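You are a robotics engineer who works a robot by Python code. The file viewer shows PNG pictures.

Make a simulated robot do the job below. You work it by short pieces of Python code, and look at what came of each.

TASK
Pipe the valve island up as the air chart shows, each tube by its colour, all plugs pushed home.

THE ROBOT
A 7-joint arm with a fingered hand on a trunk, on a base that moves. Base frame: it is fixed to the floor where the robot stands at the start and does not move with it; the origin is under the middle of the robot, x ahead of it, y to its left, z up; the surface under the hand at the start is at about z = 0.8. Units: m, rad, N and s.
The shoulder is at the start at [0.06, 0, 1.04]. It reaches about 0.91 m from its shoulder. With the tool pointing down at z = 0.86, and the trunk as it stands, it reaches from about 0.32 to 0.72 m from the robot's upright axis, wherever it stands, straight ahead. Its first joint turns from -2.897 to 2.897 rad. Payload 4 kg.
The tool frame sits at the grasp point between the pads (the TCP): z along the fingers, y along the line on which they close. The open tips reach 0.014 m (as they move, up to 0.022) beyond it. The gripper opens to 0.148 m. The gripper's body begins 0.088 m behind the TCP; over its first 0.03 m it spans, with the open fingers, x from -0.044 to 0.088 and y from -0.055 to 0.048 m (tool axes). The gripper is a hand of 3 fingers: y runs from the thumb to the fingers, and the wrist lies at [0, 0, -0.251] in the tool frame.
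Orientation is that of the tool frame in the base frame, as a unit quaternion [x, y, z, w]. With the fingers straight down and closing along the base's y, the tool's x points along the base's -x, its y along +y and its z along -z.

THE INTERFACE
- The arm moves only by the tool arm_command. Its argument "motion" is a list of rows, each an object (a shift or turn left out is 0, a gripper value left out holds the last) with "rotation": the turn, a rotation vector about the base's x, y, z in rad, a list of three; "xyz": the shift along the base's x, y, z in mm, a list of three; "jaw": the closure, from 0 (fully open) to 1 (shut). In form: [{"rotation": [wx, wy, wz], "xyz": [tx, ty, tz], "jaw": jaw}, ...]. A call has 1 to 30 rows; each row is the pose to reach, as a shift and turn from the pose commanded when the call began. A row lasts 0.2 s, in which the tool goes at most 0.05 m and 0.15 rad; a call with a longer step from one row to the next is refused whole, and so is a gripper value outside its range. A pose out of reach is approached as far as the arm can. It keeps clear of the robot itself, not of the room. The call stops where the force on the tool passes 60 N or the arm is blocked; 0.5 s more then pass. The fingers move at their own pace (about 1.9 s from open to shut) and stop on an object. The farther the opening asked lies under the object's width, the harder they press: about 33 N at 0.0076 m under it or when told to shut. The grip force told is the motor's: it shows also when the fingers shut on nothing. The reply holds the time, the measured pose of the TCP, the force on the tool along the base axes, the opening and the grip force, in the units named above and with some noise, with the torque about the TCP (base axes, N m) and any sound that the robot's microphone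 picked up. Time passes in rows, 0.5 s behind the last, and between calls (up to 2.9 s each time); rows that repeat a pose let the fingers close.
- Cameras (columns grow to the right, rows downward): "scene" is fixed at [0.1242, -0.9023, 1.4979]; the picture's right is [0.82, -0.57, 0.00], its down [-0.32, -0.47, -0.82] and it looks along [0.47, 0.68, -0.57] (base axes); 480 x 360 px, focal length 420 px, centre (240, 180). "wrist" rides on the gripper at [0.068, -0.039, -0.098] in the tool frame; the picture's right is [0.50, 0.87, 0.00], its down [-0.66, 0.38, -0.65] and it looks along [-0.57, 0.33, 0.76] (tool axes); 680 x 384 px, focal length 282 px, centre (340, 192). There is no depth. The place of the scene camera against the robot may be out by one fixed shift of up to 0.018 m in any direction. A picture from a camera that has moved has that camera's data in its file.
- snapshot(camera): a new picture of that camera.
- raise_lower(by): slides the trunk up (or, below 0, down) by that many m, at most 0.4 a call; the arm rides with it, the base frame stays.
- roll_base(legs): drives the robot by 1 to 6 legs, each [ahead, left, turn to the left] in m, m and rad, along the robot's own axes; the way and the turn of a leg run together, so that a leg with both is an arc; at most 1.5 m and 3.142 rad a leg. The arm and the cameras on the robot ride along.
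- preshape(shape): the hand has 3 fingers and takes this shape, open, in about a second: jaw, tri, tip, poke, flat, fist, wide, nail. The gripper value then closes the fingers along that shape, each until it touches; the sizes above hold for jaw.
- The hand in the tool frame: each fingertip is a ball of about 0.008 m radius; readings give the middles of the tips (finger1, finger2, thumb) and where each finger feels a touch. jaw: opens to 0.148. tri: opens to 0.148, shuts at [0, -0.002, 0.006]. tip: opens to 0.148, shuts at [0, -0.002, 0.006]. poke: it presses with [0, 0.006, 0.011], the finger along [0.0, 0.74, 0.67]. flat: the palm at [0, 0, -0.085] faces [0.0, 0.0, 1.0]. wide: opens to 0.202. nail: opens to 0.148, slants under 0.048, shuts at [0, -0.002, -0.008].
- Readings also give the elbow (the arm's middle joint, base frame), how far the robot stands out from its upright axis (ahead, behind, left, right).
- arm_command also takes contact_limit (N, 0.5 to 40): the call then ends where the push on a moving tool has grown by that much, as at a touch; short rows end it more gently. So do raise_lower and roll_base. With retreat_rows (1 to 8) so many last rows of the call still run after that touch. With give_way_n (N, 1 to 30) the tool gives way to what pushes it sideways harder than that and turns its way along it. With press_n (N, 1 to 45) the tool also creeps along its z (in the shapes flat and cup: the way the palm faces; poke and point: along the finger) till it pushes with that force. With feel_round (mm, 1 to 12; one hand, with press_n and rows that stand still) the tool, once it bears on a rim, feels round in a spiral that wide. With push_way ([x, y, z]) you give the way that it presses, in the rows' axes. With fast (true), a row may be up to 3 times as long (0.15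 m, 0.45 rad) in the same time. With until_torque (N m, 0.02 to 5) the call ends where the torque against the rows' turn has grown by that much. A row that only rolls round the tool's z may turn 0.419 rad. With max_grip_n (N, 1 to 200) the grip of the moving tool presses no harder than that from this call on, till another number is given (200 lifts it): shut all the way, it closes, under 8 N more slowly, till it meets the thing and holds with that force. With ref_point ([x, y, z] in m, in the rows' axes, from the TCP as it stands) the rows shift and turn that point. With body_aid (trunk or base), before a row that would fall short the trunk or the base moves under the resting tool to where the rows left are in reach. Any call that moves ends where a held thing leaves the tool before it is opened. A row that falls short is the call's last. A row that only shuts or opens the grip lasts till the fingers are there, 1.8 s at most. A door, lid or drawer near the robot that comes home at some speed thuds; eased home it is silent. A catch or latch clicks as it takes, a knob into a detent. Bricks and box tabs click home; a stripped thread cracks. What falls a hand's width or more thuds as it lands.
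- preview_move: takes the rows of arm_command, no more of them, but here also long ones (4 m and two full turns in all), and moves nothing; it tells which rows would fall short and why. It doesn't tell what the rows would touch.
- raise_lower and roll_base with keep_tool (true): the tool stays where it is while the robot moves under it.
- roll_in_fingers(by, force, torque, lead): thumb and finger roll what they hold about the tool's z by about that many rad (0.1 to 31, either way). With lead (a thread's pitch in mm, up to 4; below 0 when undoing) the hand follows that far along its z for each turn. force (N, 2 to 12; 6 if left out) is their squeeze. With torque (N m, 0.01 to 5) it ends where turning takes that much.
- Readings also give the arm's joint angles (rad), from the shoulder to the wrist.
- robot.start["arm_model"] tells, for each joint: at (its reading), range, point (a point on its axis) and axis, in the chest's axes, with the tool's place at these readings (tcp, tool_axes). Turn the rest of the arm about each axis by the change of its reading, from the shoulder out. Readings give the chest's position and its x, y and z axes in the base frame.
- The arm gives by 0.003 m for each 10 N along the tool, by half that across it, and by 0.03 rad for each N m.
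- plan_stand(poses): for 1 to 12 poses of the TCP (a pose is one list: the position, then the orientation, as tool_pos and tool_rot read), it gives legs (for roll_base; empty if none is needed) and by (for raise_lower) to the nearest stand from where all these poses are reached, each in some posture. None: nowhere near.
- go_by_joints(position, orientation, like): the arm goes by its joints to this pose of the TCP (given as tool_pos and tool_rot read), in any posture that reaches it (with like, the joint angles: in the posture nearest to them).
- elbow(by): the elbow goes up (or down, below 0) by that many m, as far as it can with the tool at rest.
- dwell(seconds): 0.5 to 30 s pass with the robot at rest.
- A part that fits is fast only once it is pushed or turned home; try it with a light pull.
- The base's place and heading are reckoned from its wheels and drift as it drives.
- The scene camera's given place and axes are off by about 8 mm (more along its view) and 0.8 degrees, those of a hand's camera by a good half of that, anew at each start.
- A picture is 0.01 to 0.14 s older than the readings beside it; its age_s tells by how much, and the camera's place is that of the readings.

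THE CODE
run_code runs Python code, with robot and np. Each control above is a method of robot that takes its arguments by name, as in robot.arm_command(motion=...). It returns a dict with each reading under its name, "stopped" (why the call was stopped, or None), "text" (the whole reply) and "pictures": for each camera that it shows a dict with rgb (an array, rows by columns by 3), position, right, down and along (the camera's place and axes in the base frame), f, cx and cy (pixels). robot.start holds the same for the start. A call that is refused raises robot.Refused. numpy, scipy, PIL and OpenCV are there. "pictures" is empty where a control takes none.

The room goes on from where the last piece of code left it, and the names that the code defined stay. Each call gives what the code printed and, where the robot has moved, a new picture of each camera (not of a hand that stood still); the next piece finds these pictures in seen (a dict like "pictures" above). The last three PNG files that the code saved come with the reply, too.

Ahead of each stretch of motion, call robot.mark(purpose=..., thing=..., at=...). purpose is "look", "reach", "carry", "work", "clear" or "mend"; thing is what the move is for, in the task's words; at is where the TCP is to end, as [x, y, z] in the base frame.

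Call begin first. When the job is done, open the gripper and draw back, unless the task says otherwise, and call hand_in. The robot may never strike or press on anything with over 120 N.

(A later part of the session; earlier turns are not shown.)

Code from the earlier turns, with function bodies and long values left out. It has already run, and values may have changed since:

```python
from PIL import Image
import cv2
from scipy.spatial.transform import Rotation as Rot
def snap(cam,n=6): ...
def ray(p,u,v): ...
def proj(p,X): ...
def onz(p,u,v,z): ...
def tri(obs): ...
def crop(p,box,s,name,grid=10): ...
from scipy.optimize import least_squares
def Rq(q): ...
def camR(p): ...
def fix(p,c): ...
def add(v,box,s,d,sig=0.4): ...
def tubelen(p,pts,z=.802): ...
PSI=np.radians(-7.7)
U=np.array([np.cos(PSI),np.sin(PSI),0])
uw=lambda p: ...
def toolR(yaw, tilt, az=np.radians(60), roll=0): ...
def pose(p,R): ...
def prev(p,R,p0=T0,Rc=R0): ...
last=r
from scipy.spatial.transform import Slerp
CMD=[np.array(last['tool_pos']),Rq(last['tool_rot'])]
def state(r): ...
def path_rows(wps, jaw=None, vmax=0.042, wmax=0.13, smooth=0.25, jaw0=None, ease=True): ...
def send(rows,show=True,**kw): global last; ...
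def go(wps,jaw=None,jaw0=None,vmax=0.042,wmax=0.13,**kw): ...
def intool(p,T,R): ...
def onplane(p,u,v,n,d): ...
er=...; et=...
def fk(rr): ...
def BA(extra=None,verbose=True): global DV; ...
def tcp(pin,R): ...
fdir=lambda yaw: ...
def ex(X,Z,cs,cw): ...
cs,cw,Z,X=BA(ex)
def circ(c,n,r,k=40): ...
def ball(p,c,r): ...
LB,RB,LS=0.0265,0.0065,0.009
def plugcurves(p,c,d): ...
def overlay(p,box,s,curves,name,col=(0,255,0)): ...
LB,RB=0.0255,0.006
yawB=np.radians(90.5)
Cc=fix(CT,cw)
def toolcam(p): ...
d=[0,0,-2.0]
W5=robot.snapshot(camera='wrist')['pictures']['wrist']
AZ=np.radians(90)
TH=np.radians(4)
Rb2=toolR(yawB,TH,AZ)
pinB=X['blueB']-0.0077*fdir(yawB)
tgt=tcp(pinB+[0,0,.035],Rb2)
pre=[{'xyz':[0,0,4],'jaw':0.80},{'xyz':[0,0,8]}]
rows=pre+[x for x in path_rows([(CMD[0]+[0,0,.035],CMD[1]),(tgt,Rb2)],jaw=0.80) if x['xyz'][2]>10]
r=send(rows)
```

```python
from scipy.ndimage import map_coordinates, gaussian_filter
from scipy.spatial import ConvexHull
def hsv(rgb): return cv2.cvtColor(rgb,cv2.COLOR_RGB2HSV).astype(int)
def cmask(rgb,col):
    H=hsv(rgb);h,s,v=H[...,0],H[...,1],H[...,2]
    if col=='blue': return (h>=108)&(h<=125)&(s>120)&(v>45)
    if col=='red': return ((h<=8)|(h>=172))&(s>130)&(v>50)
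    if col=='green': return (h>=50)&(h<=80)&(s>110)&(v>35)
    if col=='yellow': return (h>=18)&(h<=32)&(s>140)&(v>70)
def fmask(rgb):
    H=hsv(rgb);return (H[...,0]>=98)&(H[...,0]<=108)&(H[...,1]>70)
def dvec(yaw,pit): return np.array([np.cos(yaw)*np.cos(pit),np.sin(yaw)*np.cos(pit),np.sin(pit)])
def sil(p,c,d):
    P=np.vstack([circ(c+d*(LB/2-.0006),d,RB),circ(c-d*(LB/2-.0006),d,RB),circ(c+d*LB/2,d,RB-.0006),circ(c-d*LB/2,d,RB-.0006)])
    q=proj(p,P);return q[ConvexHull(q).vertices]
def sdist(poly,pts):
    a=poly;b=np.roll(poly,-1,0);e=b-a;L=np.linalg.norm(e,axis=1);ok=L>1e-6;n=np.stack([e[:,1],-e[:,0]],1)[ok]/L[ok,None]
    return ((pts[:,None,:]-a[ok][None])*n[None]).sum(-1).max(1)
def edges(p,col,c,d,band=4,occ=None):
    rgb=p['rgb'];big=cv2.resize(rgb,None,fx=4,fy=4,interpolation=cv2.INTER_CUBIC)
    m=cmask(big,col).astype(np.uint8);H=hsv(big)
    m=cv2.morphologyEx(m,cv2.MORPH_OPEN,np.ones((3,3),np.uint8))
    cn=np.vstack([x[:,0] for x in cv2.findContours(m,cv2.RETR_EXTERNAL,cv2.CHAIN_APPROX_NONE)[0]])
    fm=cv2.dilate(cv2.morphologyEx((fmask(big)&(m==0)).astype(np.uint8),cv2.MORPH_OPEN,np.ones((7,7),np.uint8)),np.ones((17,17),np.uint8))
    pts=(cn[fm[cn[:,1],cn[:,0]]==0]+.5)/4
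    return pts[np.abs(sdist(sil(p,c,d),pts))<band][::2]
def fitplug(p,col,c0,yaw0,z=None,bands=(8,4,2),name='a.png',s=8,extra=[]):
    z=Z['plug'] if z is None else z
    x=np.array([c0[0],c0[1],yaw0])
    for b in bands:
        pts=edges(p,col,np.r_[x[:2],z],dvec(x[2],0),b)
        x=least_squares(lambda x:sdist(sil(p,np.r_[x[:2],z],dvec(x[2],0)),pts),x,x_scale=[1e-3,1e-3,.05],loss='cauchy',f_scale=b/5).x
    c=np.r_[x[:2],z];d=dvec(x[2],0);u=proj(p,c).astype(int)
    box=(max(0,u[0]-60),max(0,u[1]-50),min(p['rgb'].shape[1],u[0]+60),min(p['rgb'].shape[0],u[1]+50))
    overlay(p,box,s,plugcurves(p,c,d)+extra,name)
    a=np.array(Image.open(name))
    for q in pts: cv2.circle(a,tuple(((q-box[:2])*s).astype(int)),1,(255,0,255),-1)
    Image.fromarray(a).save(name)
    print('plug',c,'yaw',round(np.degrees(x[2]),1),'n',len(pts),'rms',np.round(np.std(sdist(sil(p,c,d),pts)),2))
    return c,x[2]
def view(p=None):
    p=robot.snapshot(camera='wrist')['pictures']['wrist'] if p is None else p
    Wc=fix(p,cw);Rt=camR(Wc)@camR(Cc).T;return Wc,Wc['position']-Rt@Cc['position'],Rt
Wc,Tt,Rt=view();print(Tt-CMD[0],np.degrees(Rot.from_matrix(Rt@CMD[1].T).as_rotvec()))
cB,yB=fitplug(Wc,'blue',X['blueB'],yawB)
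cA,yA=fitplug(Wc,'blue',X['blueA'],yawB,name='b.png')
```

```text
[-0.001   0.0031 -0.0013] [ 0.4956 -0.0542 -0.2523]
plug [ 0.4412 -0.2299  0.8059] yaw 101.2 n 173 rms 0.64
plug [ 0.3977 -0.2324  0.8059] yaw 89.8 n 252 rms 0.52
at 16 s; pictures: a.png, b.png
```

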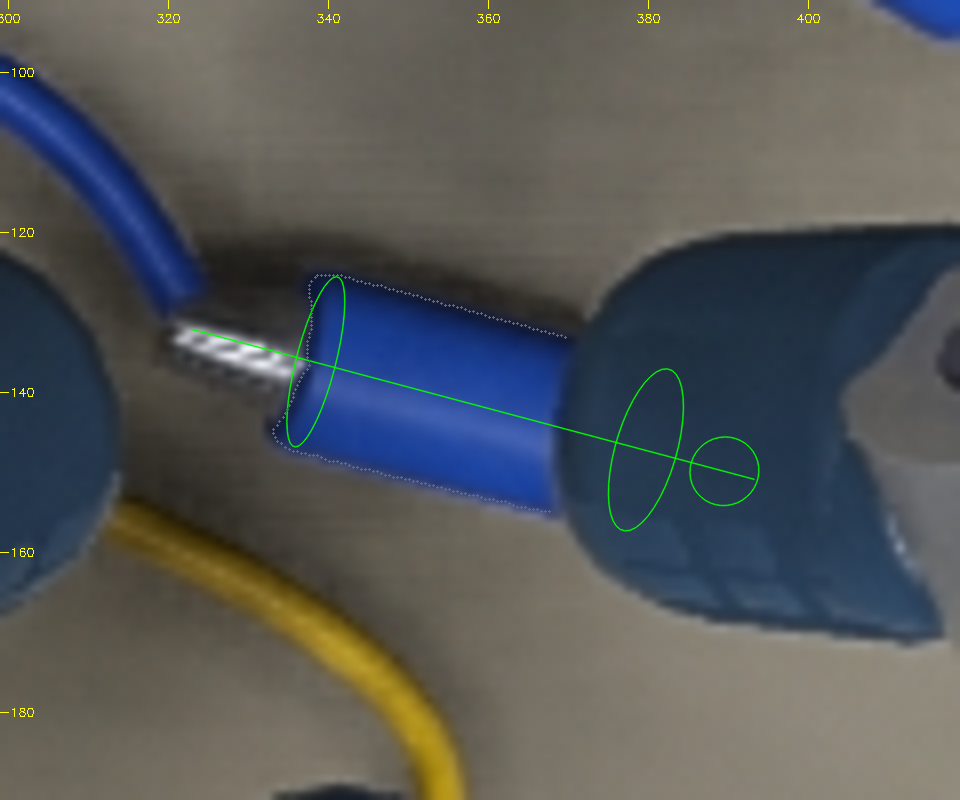

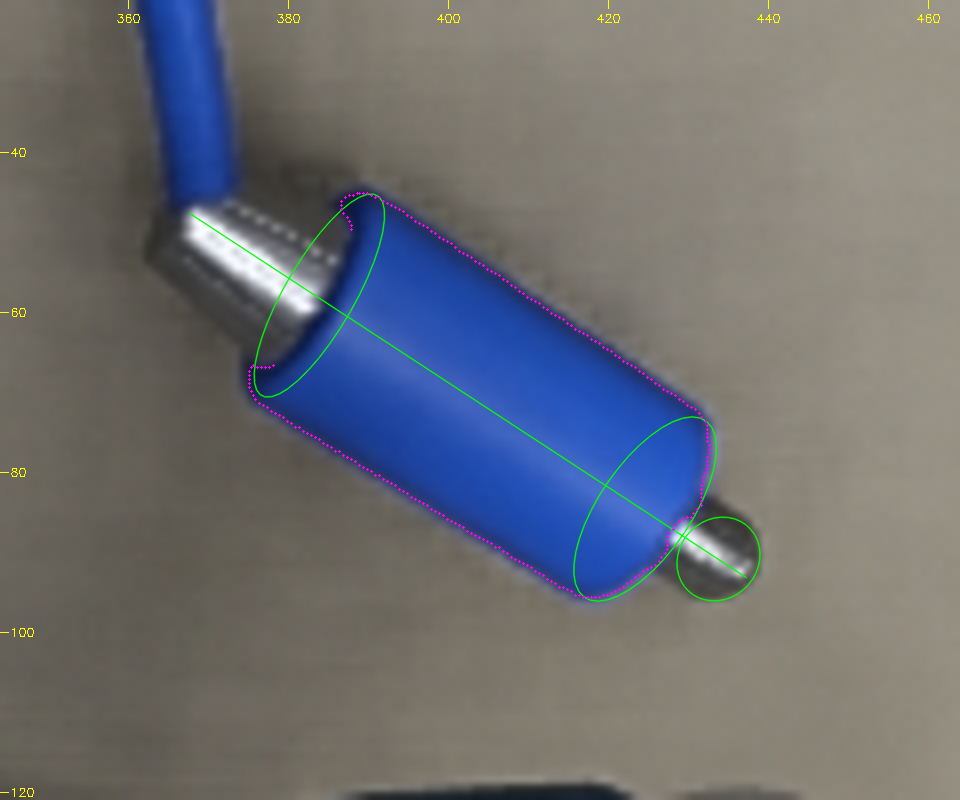

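```python
def view(p=None):
    p=robot.snapshot(camera='wrist')['pictures']['wrist'] if p is None else p
    q=dict(p);q['position']=CMD[0]+CMD[1]@Cc['position']
    Rr=Rq(last['tool_rot'])
    for k in ('right','down','along'): q[k]=Rr@Cc[k]
    return q
Wc=view()
cB,yB=fitplug(Wc,'blue',X['blueB'],yawB)
cA,yA=fitplug(Wc,'blue',X['blueA'],yawB,name='b.png')
f=fdir(yB);l=np.cross([0,0,1],f)
for px in [(314,154.5),(330,162),(343,171),(352,182),(355,190),(321,127),(312,113),(300,100),(280,90)]:
    d=onz(Wc,*px,.802)-cB;print(px,np.round([d@f*1000,d@l*1000],1))
def tips(rr,pin,R):
    return [tcp(pin,R)+R@np.array([rr*np.cos(a),rr*np.sin(a),.006]) for a in np.radians([30,150,270])]
Rb2=toolR(yB,TH,AZ);pinB=cB-0.0083*f;pinB[2]=0.8085
overlay(Wc,(260,60,440,230),7,plugcurves(Wc,cB,f)+[circ(np.r_[t_[:2],.803],np.array([0,0,1.]),.008) for t_ in tips(.020,pinB,Rb2)],'c.png')
```

```text
plug [ 0.4434 -0.2317  0.8059] yaw 101.9 n 168 rms 0.63
plug [ 0.3991 -0.234   0.8059] yaw 89.7 n 241 rms 0.62
(314, 154.5) [-22.  -18.3]
(330, 162) [-10.9 -21.1]
(343, 171) [ -0.7 -25.7]
(352, 182) [  8.3 -33. ]
(355, 190) [ 12.9 -39.4]
(321, 127) [-23.2   1.1]
(312, 113) [-30.2   7.9]
(300, 100) [-38.1  13.2]
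(280, 90) [-48.9  15.5]
at 16 s; pictures: a.png, b.png, c.png
```

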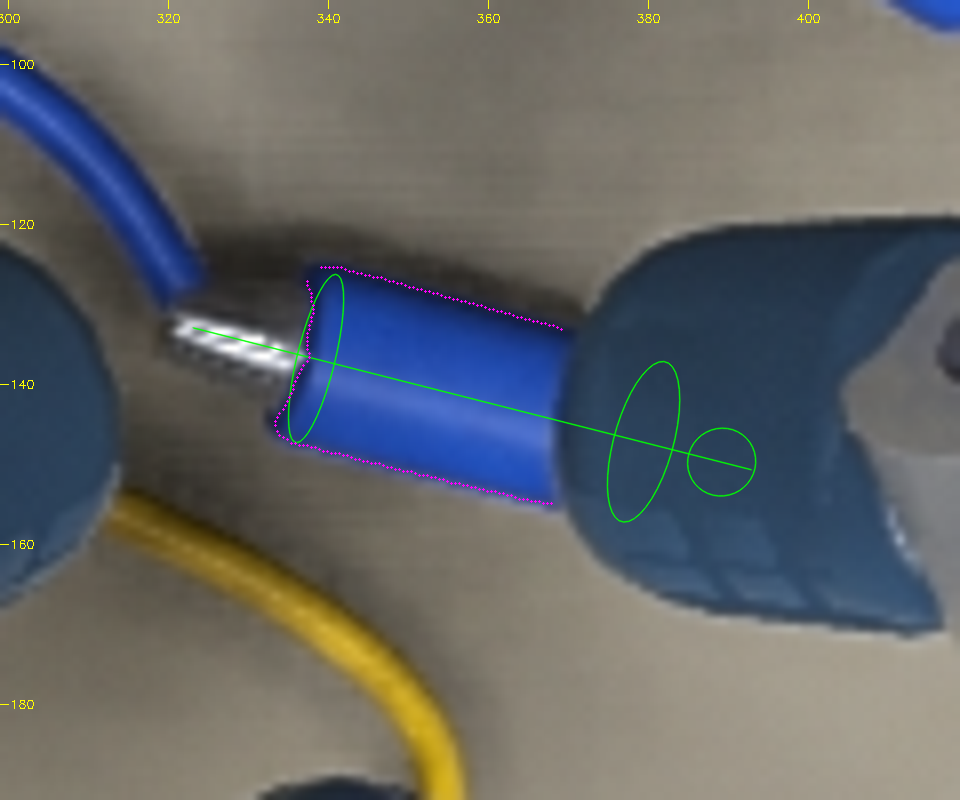

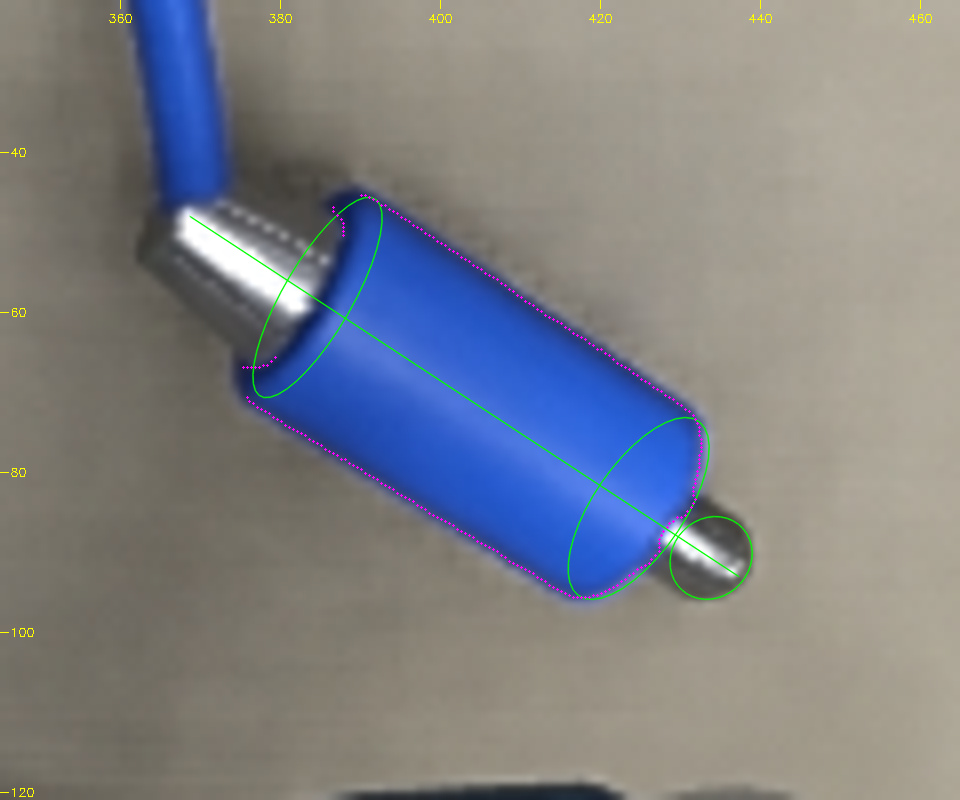

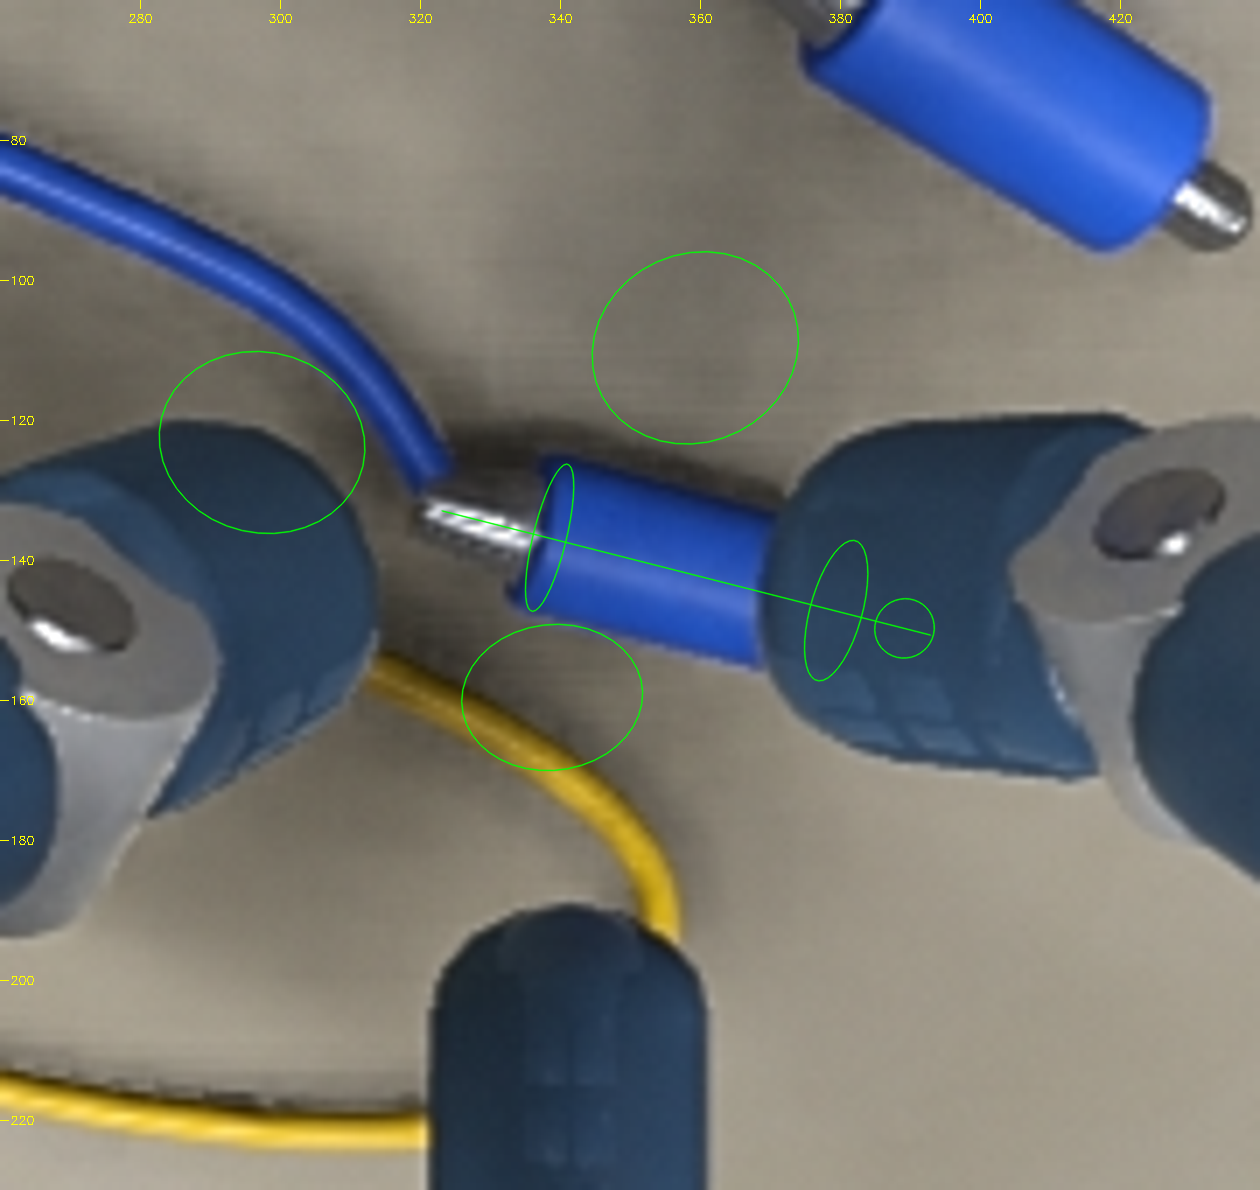

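```python
tgt=tcp(pinB,Rb2)
robot.mark(purpose='reach',thing='blue tube, first plug',at=list(map(float,tgt)))
r=go([(tgt+[0,0,.018],Rb2),(tgt+[0,0,.008],Rb2)],jaw=0.845,vmax=0.012,show=False)
print(r['ft_force'],r['stopped'])
d=tgt+[0,0,-0.003]-CMD[0]
r=send([{'xyz':list(d*1000*(i+1)/5)} for i in range(5)],contact_limit=2.5)
print(np.array(r['tool_pos'])+np.array(r['fingertips'])@Rq(r['tool_rot']).T)
Wc=view();crop(Wc,(250,90,450,240),7,'a.png',20);
```

```text
[0.1, 0.8, 0.2] None
time: 18.4
tool_pos: [0.4476, -0.2479, 0.8161]
tool_rot: [-0.101, 0.994, 0.037, 0.0]
ft_force: [0.7, 0.2, 2.2]
ft_torque: [0.01, 0.0, -0.02]
width: 0.0225
gripper_force: 0.1
fingertips: [[0.016, 0.0103, 0.0056], [-0.016, 0.0092, 0.006], [0.0004, -0.0196, 0.0058]]
joint angles: [-1.614, -0.946, -2.033, 1.904, -0.948, 1.025, -1.881]
joints allow a turn about the tool's z of: [5.236, -1.222]
trunk travel left (down, up): [-0.475, 0.115]
stopped in row 4: the force on the tool changed by as much as was asked; the commanded pose now lies on the row's line, as far along as the tool got
err mm [0. 0. 0.] deg [0. 0. 0.]
[[ 0.4298 -0.2406  0.8112]
 [ 0.4614 -0.2353  0.8109]
 [ 0.4511 -0.2667  0.8089]]
at 18 s; pictures: scene, wrist, a.png
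```

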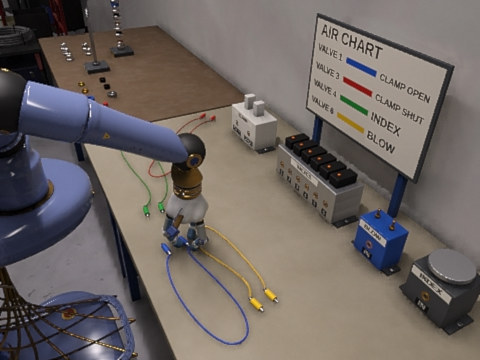

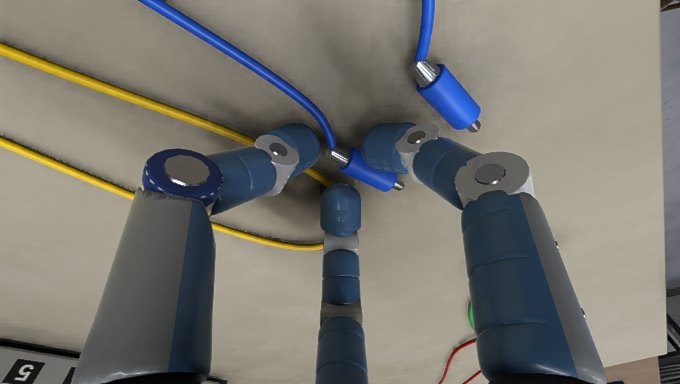

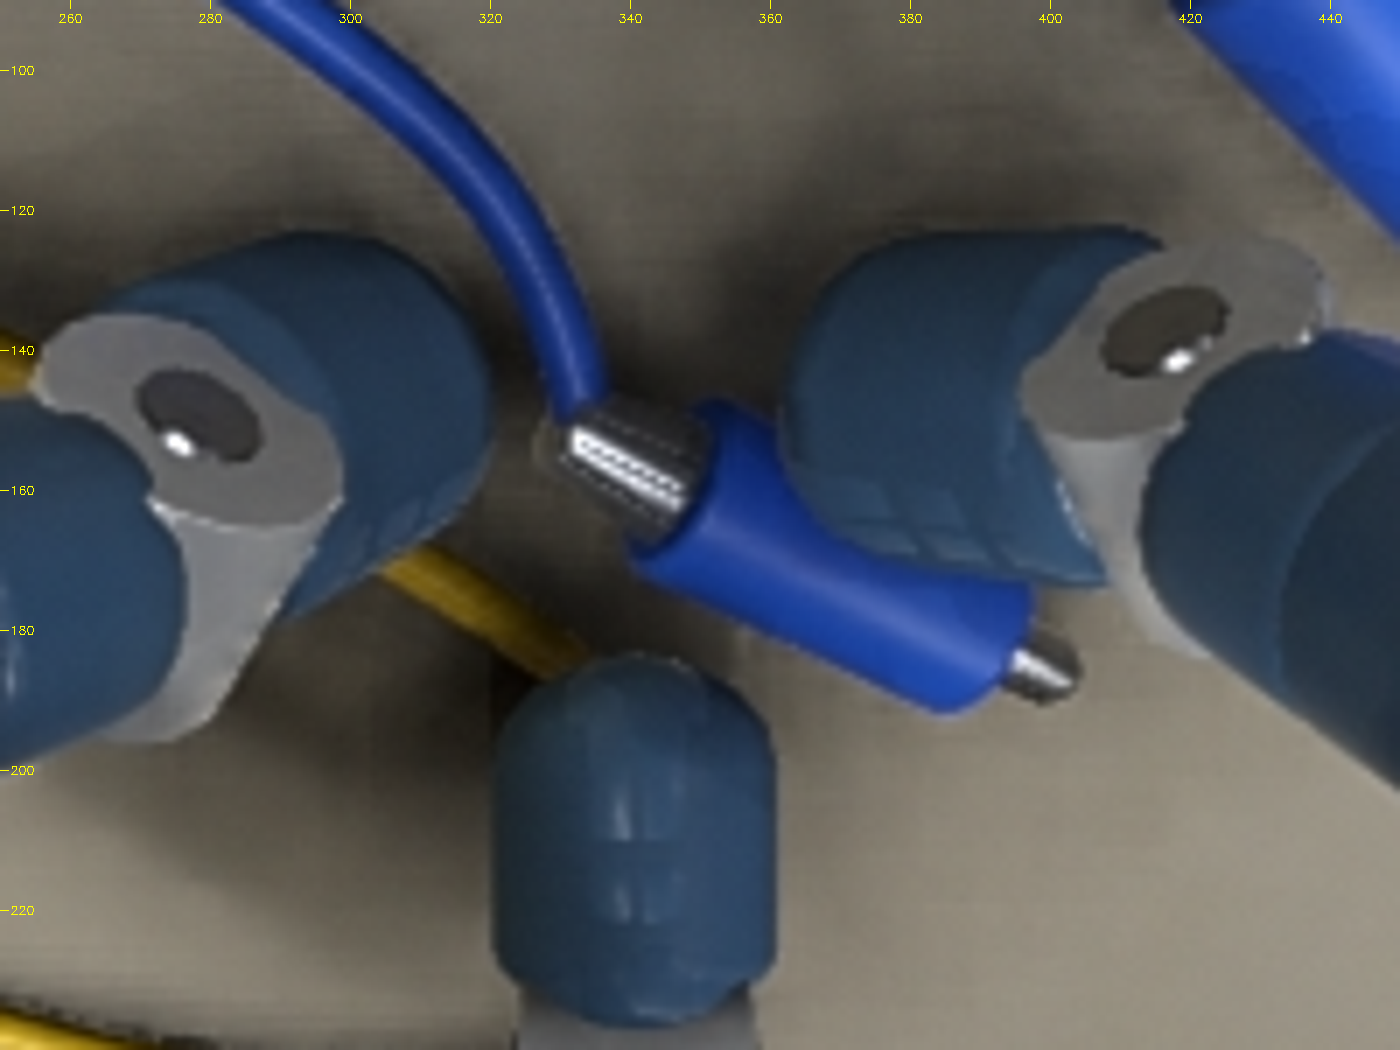

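```python
cB2,yB2=fitplug(Wc,'blue',cB,yB,bands=(6,3,1.5))
f=fdir(yB2);l=np.cross([0,0,1],f)
for t_ in CMD[0]+np.array(r['fingertips'])@CMD[1].T: d=t_-cB2;print(np.round([d@f*1000,d@l*1000,d[2]*1000],1))
# depth from the plug's apparent size
def fit5(p,col,c0,yaw,pit,bands=(3,1.5),prior=None):
    x=np.r_[c0,yaw,pit]
    for b in bands:
        pts=edges(p,col,x[:3],dvec(*x[3:]),b)
        x=least_squares(lambda x:np.r_[sdist(sil(p,x[:3],dvec(*x[3:])),pts),prior(x) if prior else []],x,x_scale=[1e-3]*3+[.05]*2,loss='cauchy',f_scale=b/4).x
    return x,pts
print(fit5(Wc,'blue',cA,yA,0,bands=(6,3,1.5),prior=lambda x:[x[4]/0.002])[0])
```

```text
plug [ 0.4443 -0.2319  0.8059] yaw 99.8 n 157 rms 0.42
[-6.1 15.7  5.2]
[ -6.2 -16.3   5. ]
[-35.4  -0.8   2.9]
[ 0.3981 -0.2359  0.809   1.5777 -0.0001]
at 18 s; pictures: a.png
```

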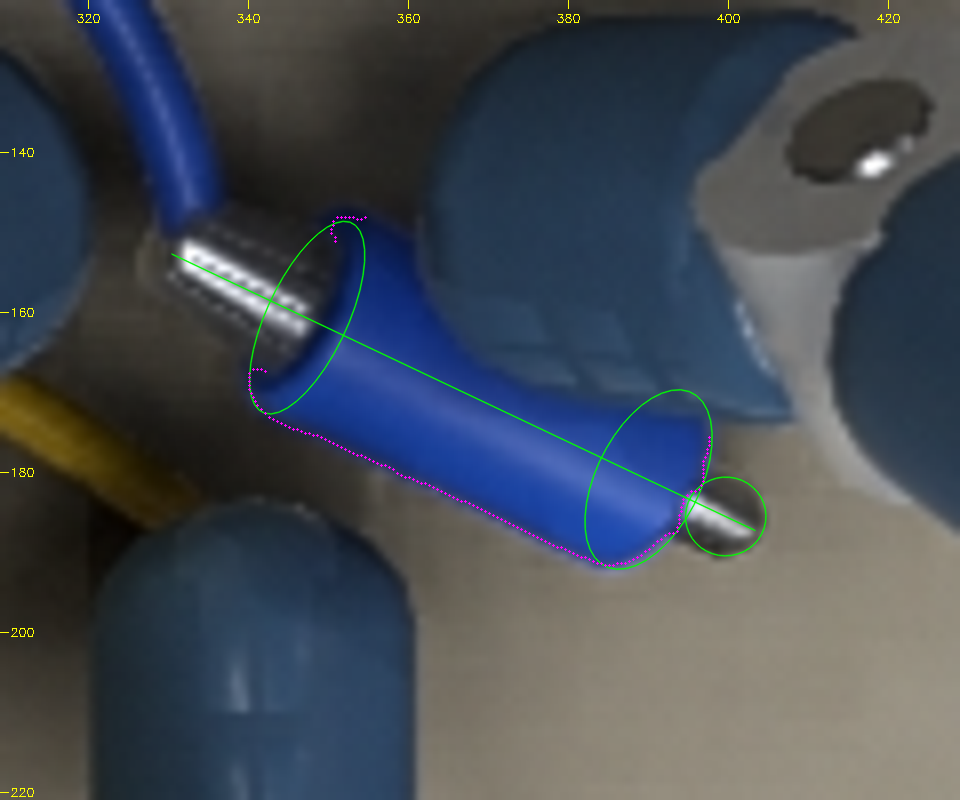

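```python
d=[0,0,-2.5]
r=send([{'xyz':d},{'xyz':d},{'xyz':d,'jaw':1.0},{'xyz':d},{'xyz':d},{'xyz':d},{'xyz':d}])
print(np.array(r['tool_pos'])+np.array(r['fingertips'])@Rq(r['tool_rot']).T)
Wc=view();crop(Wc,(250,90,450,240),7,'a.png',20);
```

```text
time: 20.6
tool_pos: [0.4469, -0.2465, 0.8153]
tool_rot: [-0.101, 0.994, 0.037, 0.0]
ft_force: [-0.5, -0.2, 2.7]
mean force: [0.76, -0.13, 4.1]
ft_torque: [0.05, -0.03, -0.01]
width: 0.0062
gripper_force: 8.7
fingertips: [[0.0046, 0.0031, 0.0044], [-0.0082, 0.0001, 0.0031], [-0.0002, -0.0056, 0.0034]]
touch: [[0.0005, 0.0033, 0.0064], -, -]
joint angles: [-1.613, -0.948, -2.035, 1.909, -0.951, 1.019, -1.878]
joints allow a turn about the tool's z of: [5.236, -1.222]
trunk travel left (down, up): [-0.475, 0.115]
err mm [-0.7  1.4  1.7] deg [0. 0. 0.]
[[ 0.4417 -0.2441  0.8111]
 [ 0.4549 -0.2445  0.8123]
 [ 0.4482 -0.2517  0.8115]]
at 21 s; pictures: scene, wrist, a.png
```

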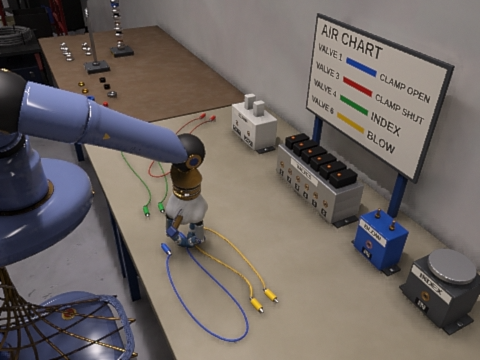

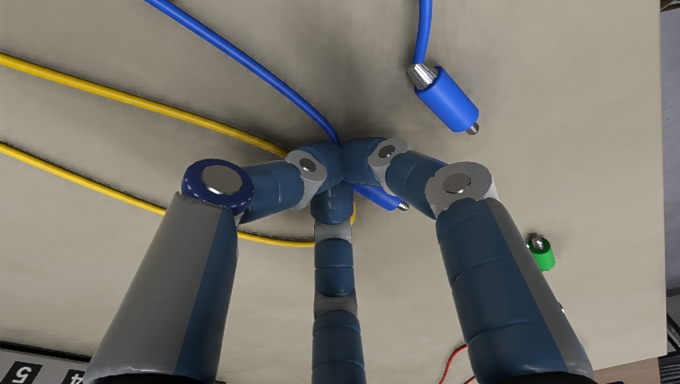

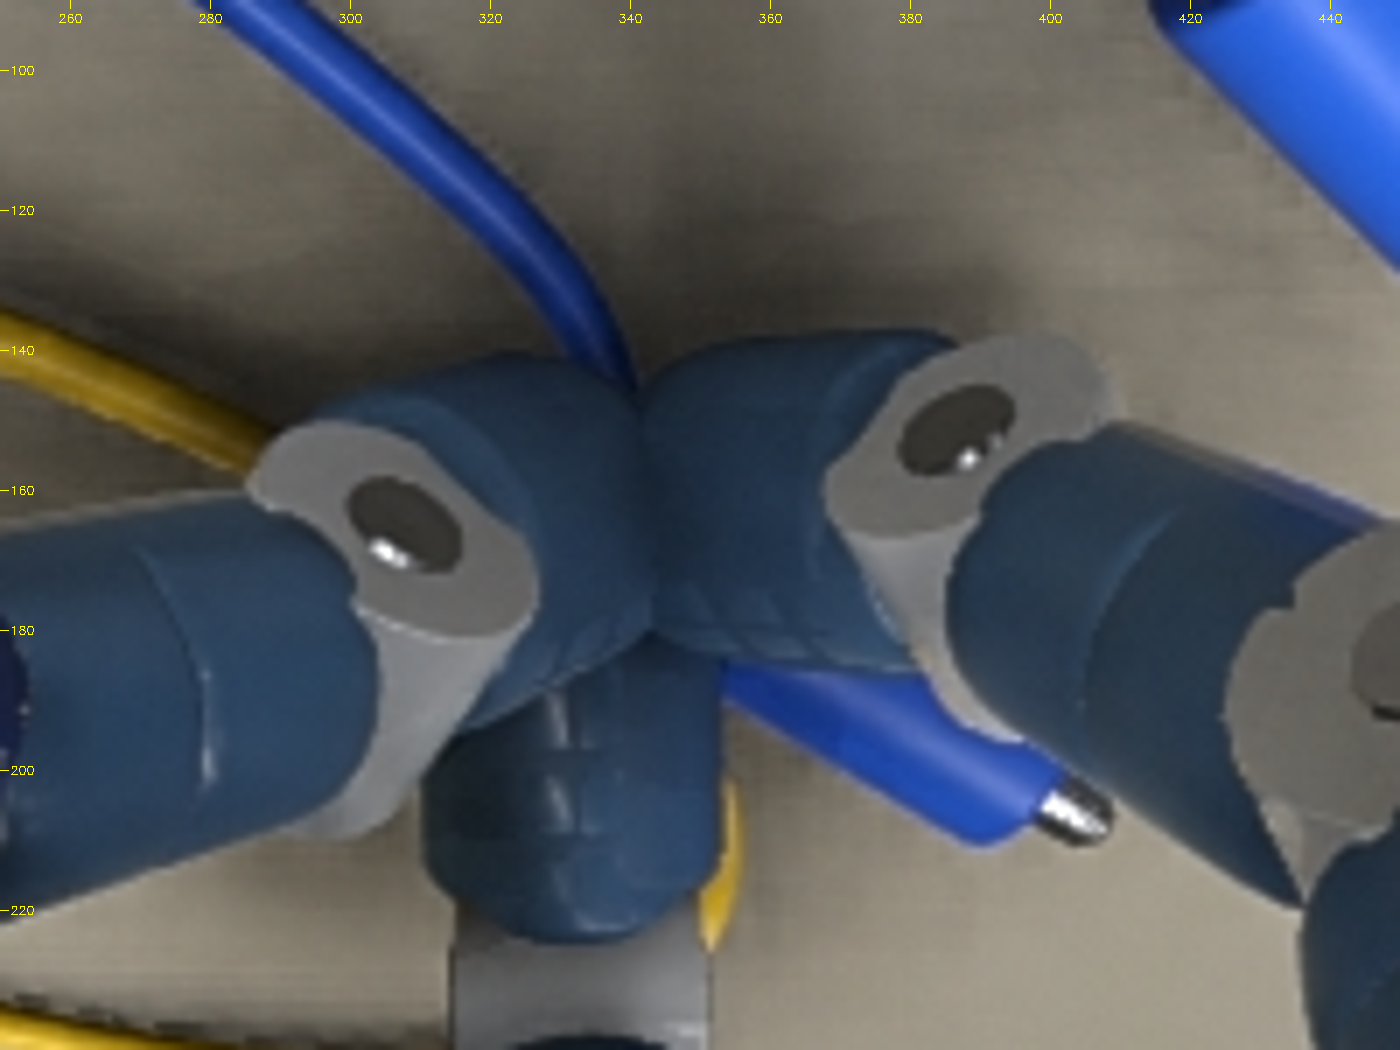

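```python
robot.mark(purpose='carry',thing='blue tube, first plug',at=list(map(float,CMD[0]+[0,0,.018])))
r=send([{'xyz':[0,0,z]} for z in (3,7,12,18)])
print(np.array(r['tool_pos'])+np.array(r['fingertips'])@Rq(r['tool_rot']).T)
Wc=view();crop(Wc,(250,90,450,260),7,'a.png',20);
Sn=robot.snapshot(camera='scene')['pictures']['scene'];crop(Sn,(150,200,230,280),12,'b.png');
```

```text
time: 21.9
tool_pos: [0.4477, -0.2453, 0.8326]
tool_rot: [-0.101, 0.994, 0.037, 0.0]
ft_force: [1.4, -0.4, 0.8]
ft_torque: [0.04, 0.01, -0.03]
width: 0.0044
gripper_force: 19.2
fingertips: [[0.0046, 0.0031, 0.0044], [-0.0086, 0.0, 0.0035], [0.0002, -0.0041, 0.0033]]
touch: [[0.0012, 0.002, 0.0089], [-0.005, 0.0009, 0.0093], -]
joint angles: [-1.597, -0.922, -1.998, 1.906, -0.922, 1.051, -1.89]
joints allow a turn about the tool's z of: [5.236, -1.222]
trunk travel left (down, up): [-0.475, 0.115]
err mm [0.1 2.6 1. ] deg [0. 0. 0.]
[[ 0.4425 -0.2429  0.8284]
 [ 0.4561 -0.2433  0.8292]
 [ 0.4483 -0.2491  0.829 ]]
at 22 s; pictures: scene, wrist, a.png, b.png
```

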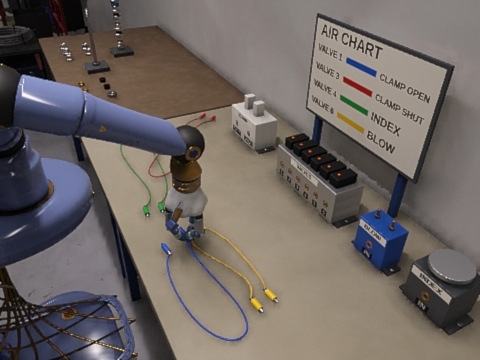

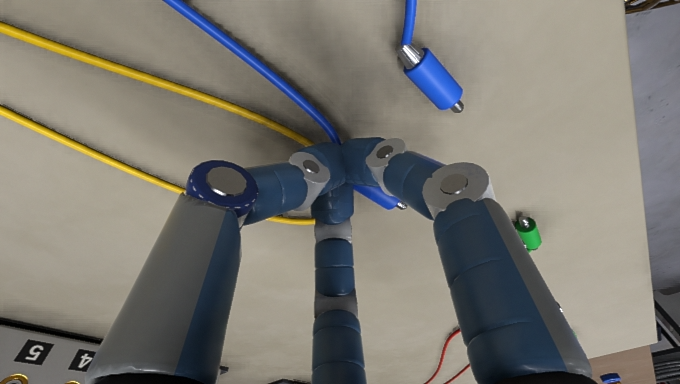

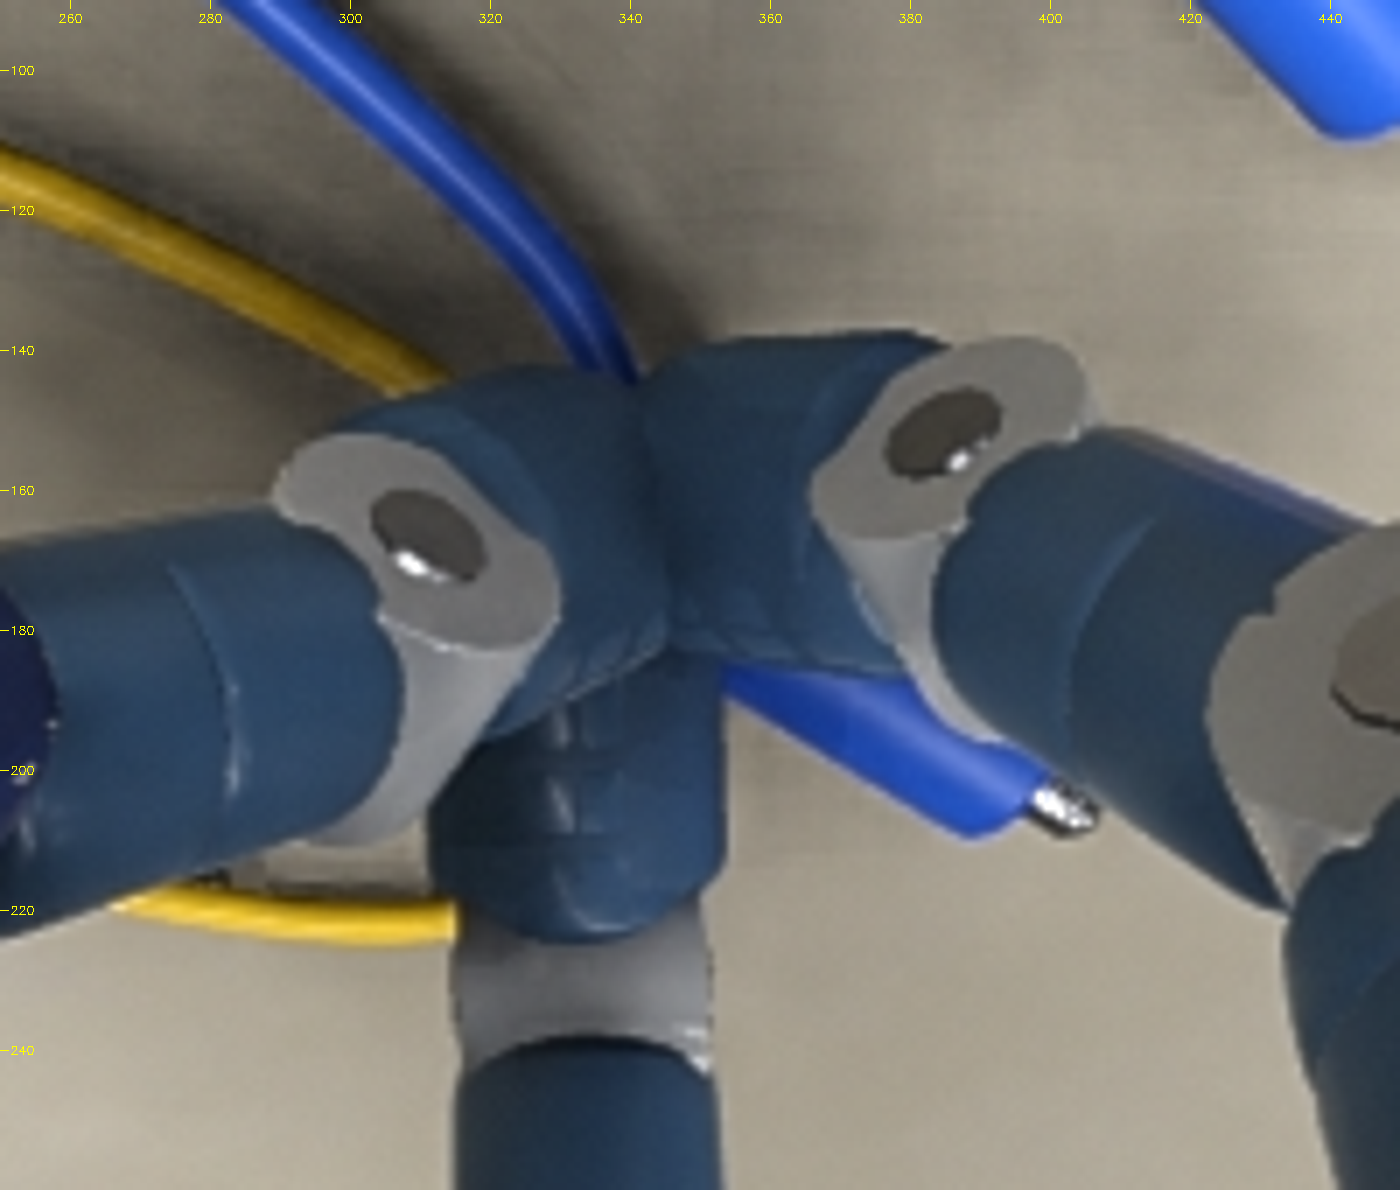

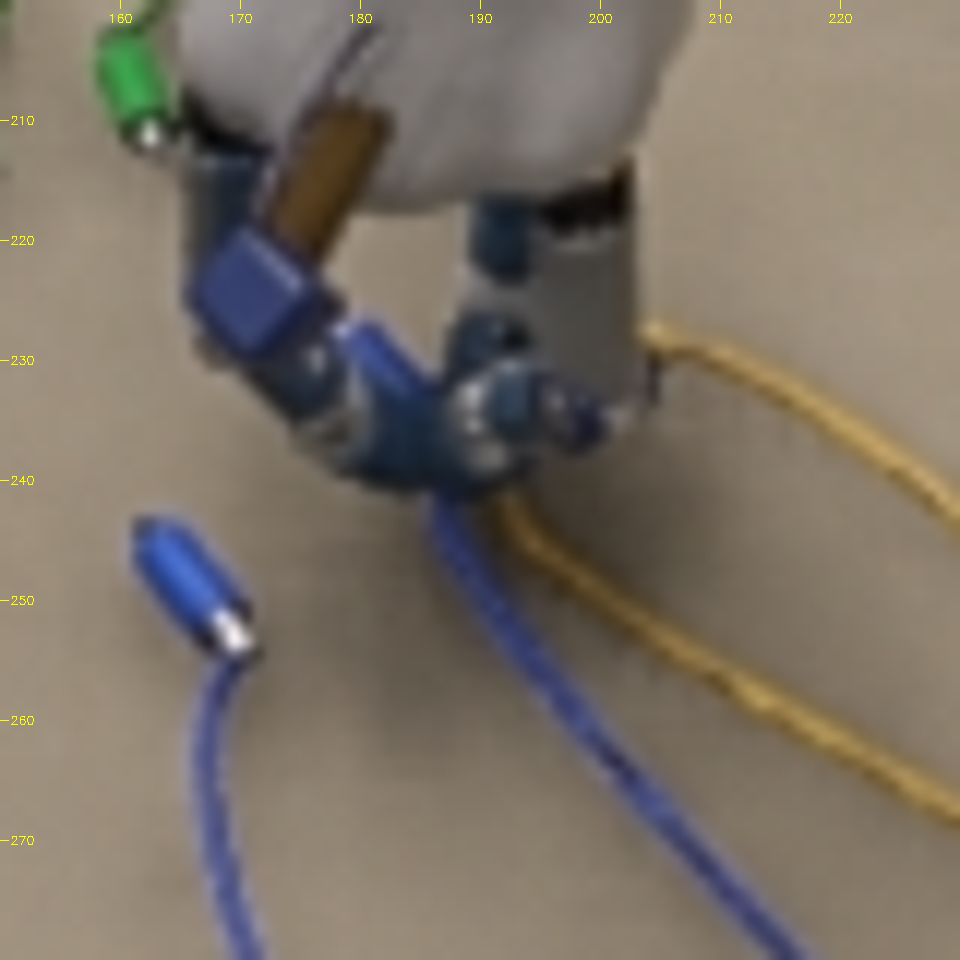

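```python
W6=Wc;r6=r
Ct=toolcam(Wc)
def inhand(Ct,col,x0,tail=None,nose=None,name='a.png',bands=(6,3,1.5),wt=1.0):
    # x: body centre (tool frame), azimuth, elevation toward +z of the tool
    def prior(x):
        d=dvec(*x[3:]);out=[]
        if tail is not None:
            e=x[:3]-tail;e=e-d*(e@d);out+=list(e/.0008*wt)
        if nose is not None: out+=list((proj(Ct,x[:3]+d*(LB/2+LS-.0023))-nose)*3)
        return out
    x,pts=fit5(Ct,col,x0[:3],x0[3],x0[4],bands,prior)
    c,d=x[:3],dvec(*x[3:]);box=(320,130,440,240)
    overlay(Ct,box,10,plugcurves(Ct,c,d),name);a=np.array(Image.open(name))
    for q in pts: cv2.circle(a,tuple(((q-box[:2])*10).astype(int)),2,(255,0,255),-1)
    Image.fromarray(a).save(name)
    print('centre mm',np.round(c*1000,1),'az,el',np.round(np.degrees(x[3:]),1),'tip',np.round((c+d*(LB/2+LS))*1000,1),'rear',np.round((c-d*LB/2)*1000,1),'n',len(pts),'rms',np.round(np.std(sdist(sil(Ct,c,d),pts)),2))
    return x
x=inhand(Ct,'blue',np.array([-.005,.02,.0105,np.radians(100),np.radians(4)]),tail=np.array([-.002,.0014,.0091]),nose=np.array([402.2,205.3]))
Sc=fix(Sn,cs);T_,R_=state(r)
overlay(Sc,(165,215,200,250),28,plugcurves(Sc,T_+R_@x[:3],R_@dvec(*x[3:]))+[ball(Sc,T_+R_@np.array(f),.008) for f in r['fingertips']],'b.png')
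```

```text
centre mm [-5.9 23.1  9.5] az,el [98.4  1.2] tip [-9.1 44.6 10. ] rear [-4.1 10.5  9.3] n 100 rms 0.29
at 22 s; pictures: a.png, b.png
```

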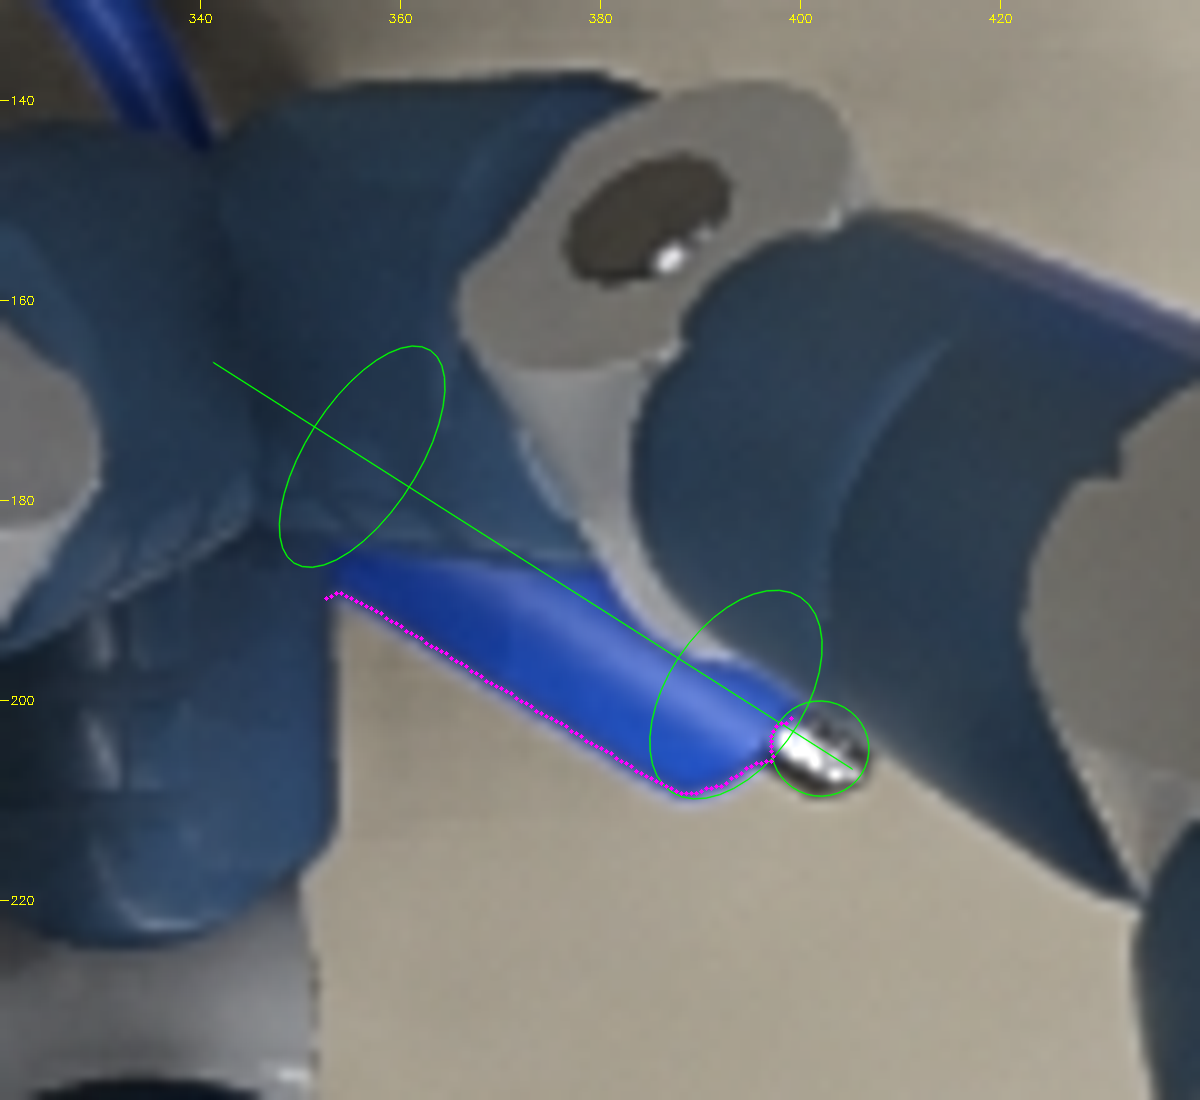

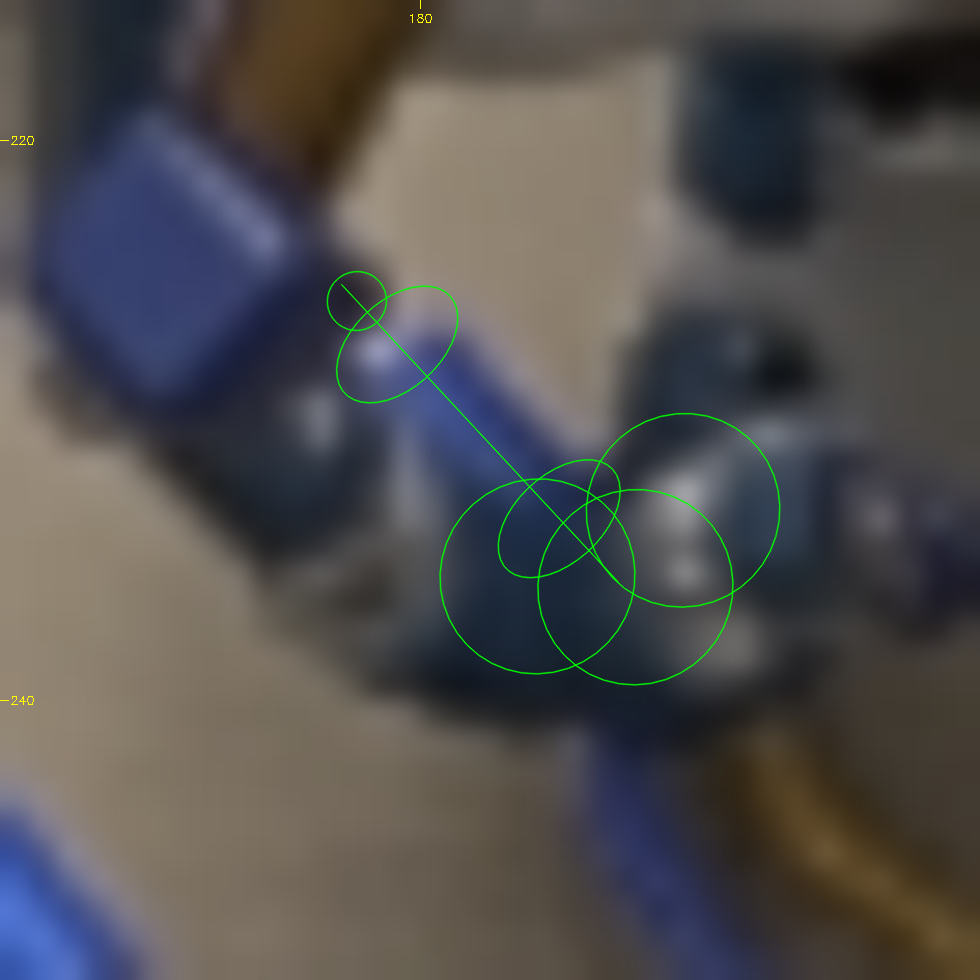

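```python
HX=x.copy()
def tipT(x): return x[:3]+dvec(*x[3:])*(LB/2+LS)
def portpose(P,x,gap,up=0.0):
    R=toolR(PSI,x[4]+up,x[3]);return np.array(P)-U*gap-R@tipT(x),R
p1,R1=portpose(X['v1'],HX,0.025)
Rm=Slerp([0,1],Rot.from_matrix([CMD[1],R1]))
wps=[(CMD[0]+[0.02,0.005,0.05],Rm(.2).as_matrix()),(p1-0.06*U+[0,0,.025],Rm(.92).as_matrix()),(p1,R1)]
rows=path_rows(wps,vmax=0.032)
print(len(rows),robot.preview_move(motion=rows)['text'])
robot.mark(purpose='carry',thing='blue tube, first plug to valve 1',at=list(map(float,p1)))
r=send(rows)
Wc=view();crop(Wc,(300,130,500,384),5,'a.png',20);
Sn=robot.snapshot(camera='scene')['pictures']['scene'];crop(Sn,(220,110,320,200),11,'b.png');
```

```text
17 every row is in reach
fingertips at the last pose, as now bent (base frame): [[0.739, -0.141, 0.854], [0.736, -0.155, 0.854], [0.732, -0.146, 0.855]]
time: 25.8
tool_pos: [0.7357, -0.1459, 0.8579]
tool_rot: [0.702, 0.712, 0.009, 0.005]
ft_force: [0.4, 0.6, -0.3]
ft_torque: [-0.01, 0.0, 0.03]
width: 0.0031
gripper_force: 23.1
fingertips: [[0.0037, 0.003, 0.0034], [-0.0086, -0.0003, 0.0042], [0.0, -0.0015, 0.0011]]
touch: [-, [-0.0048, 0.0007, 0.0084], -]
joint angles: [-2.512, -1.131, -2.211, 1.025, -0.84, 1.307, 0.007]
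joints allow a turn about the tool's z of: [3.142, -3.142]
trunk travel left (down, up): [-0.475, 0.115]
err mm [-0.6  1.1 -0. ] deg [0.49 0.06 0.13]
at 26 s; pictures: scene, wrist, a.png, b.png
```

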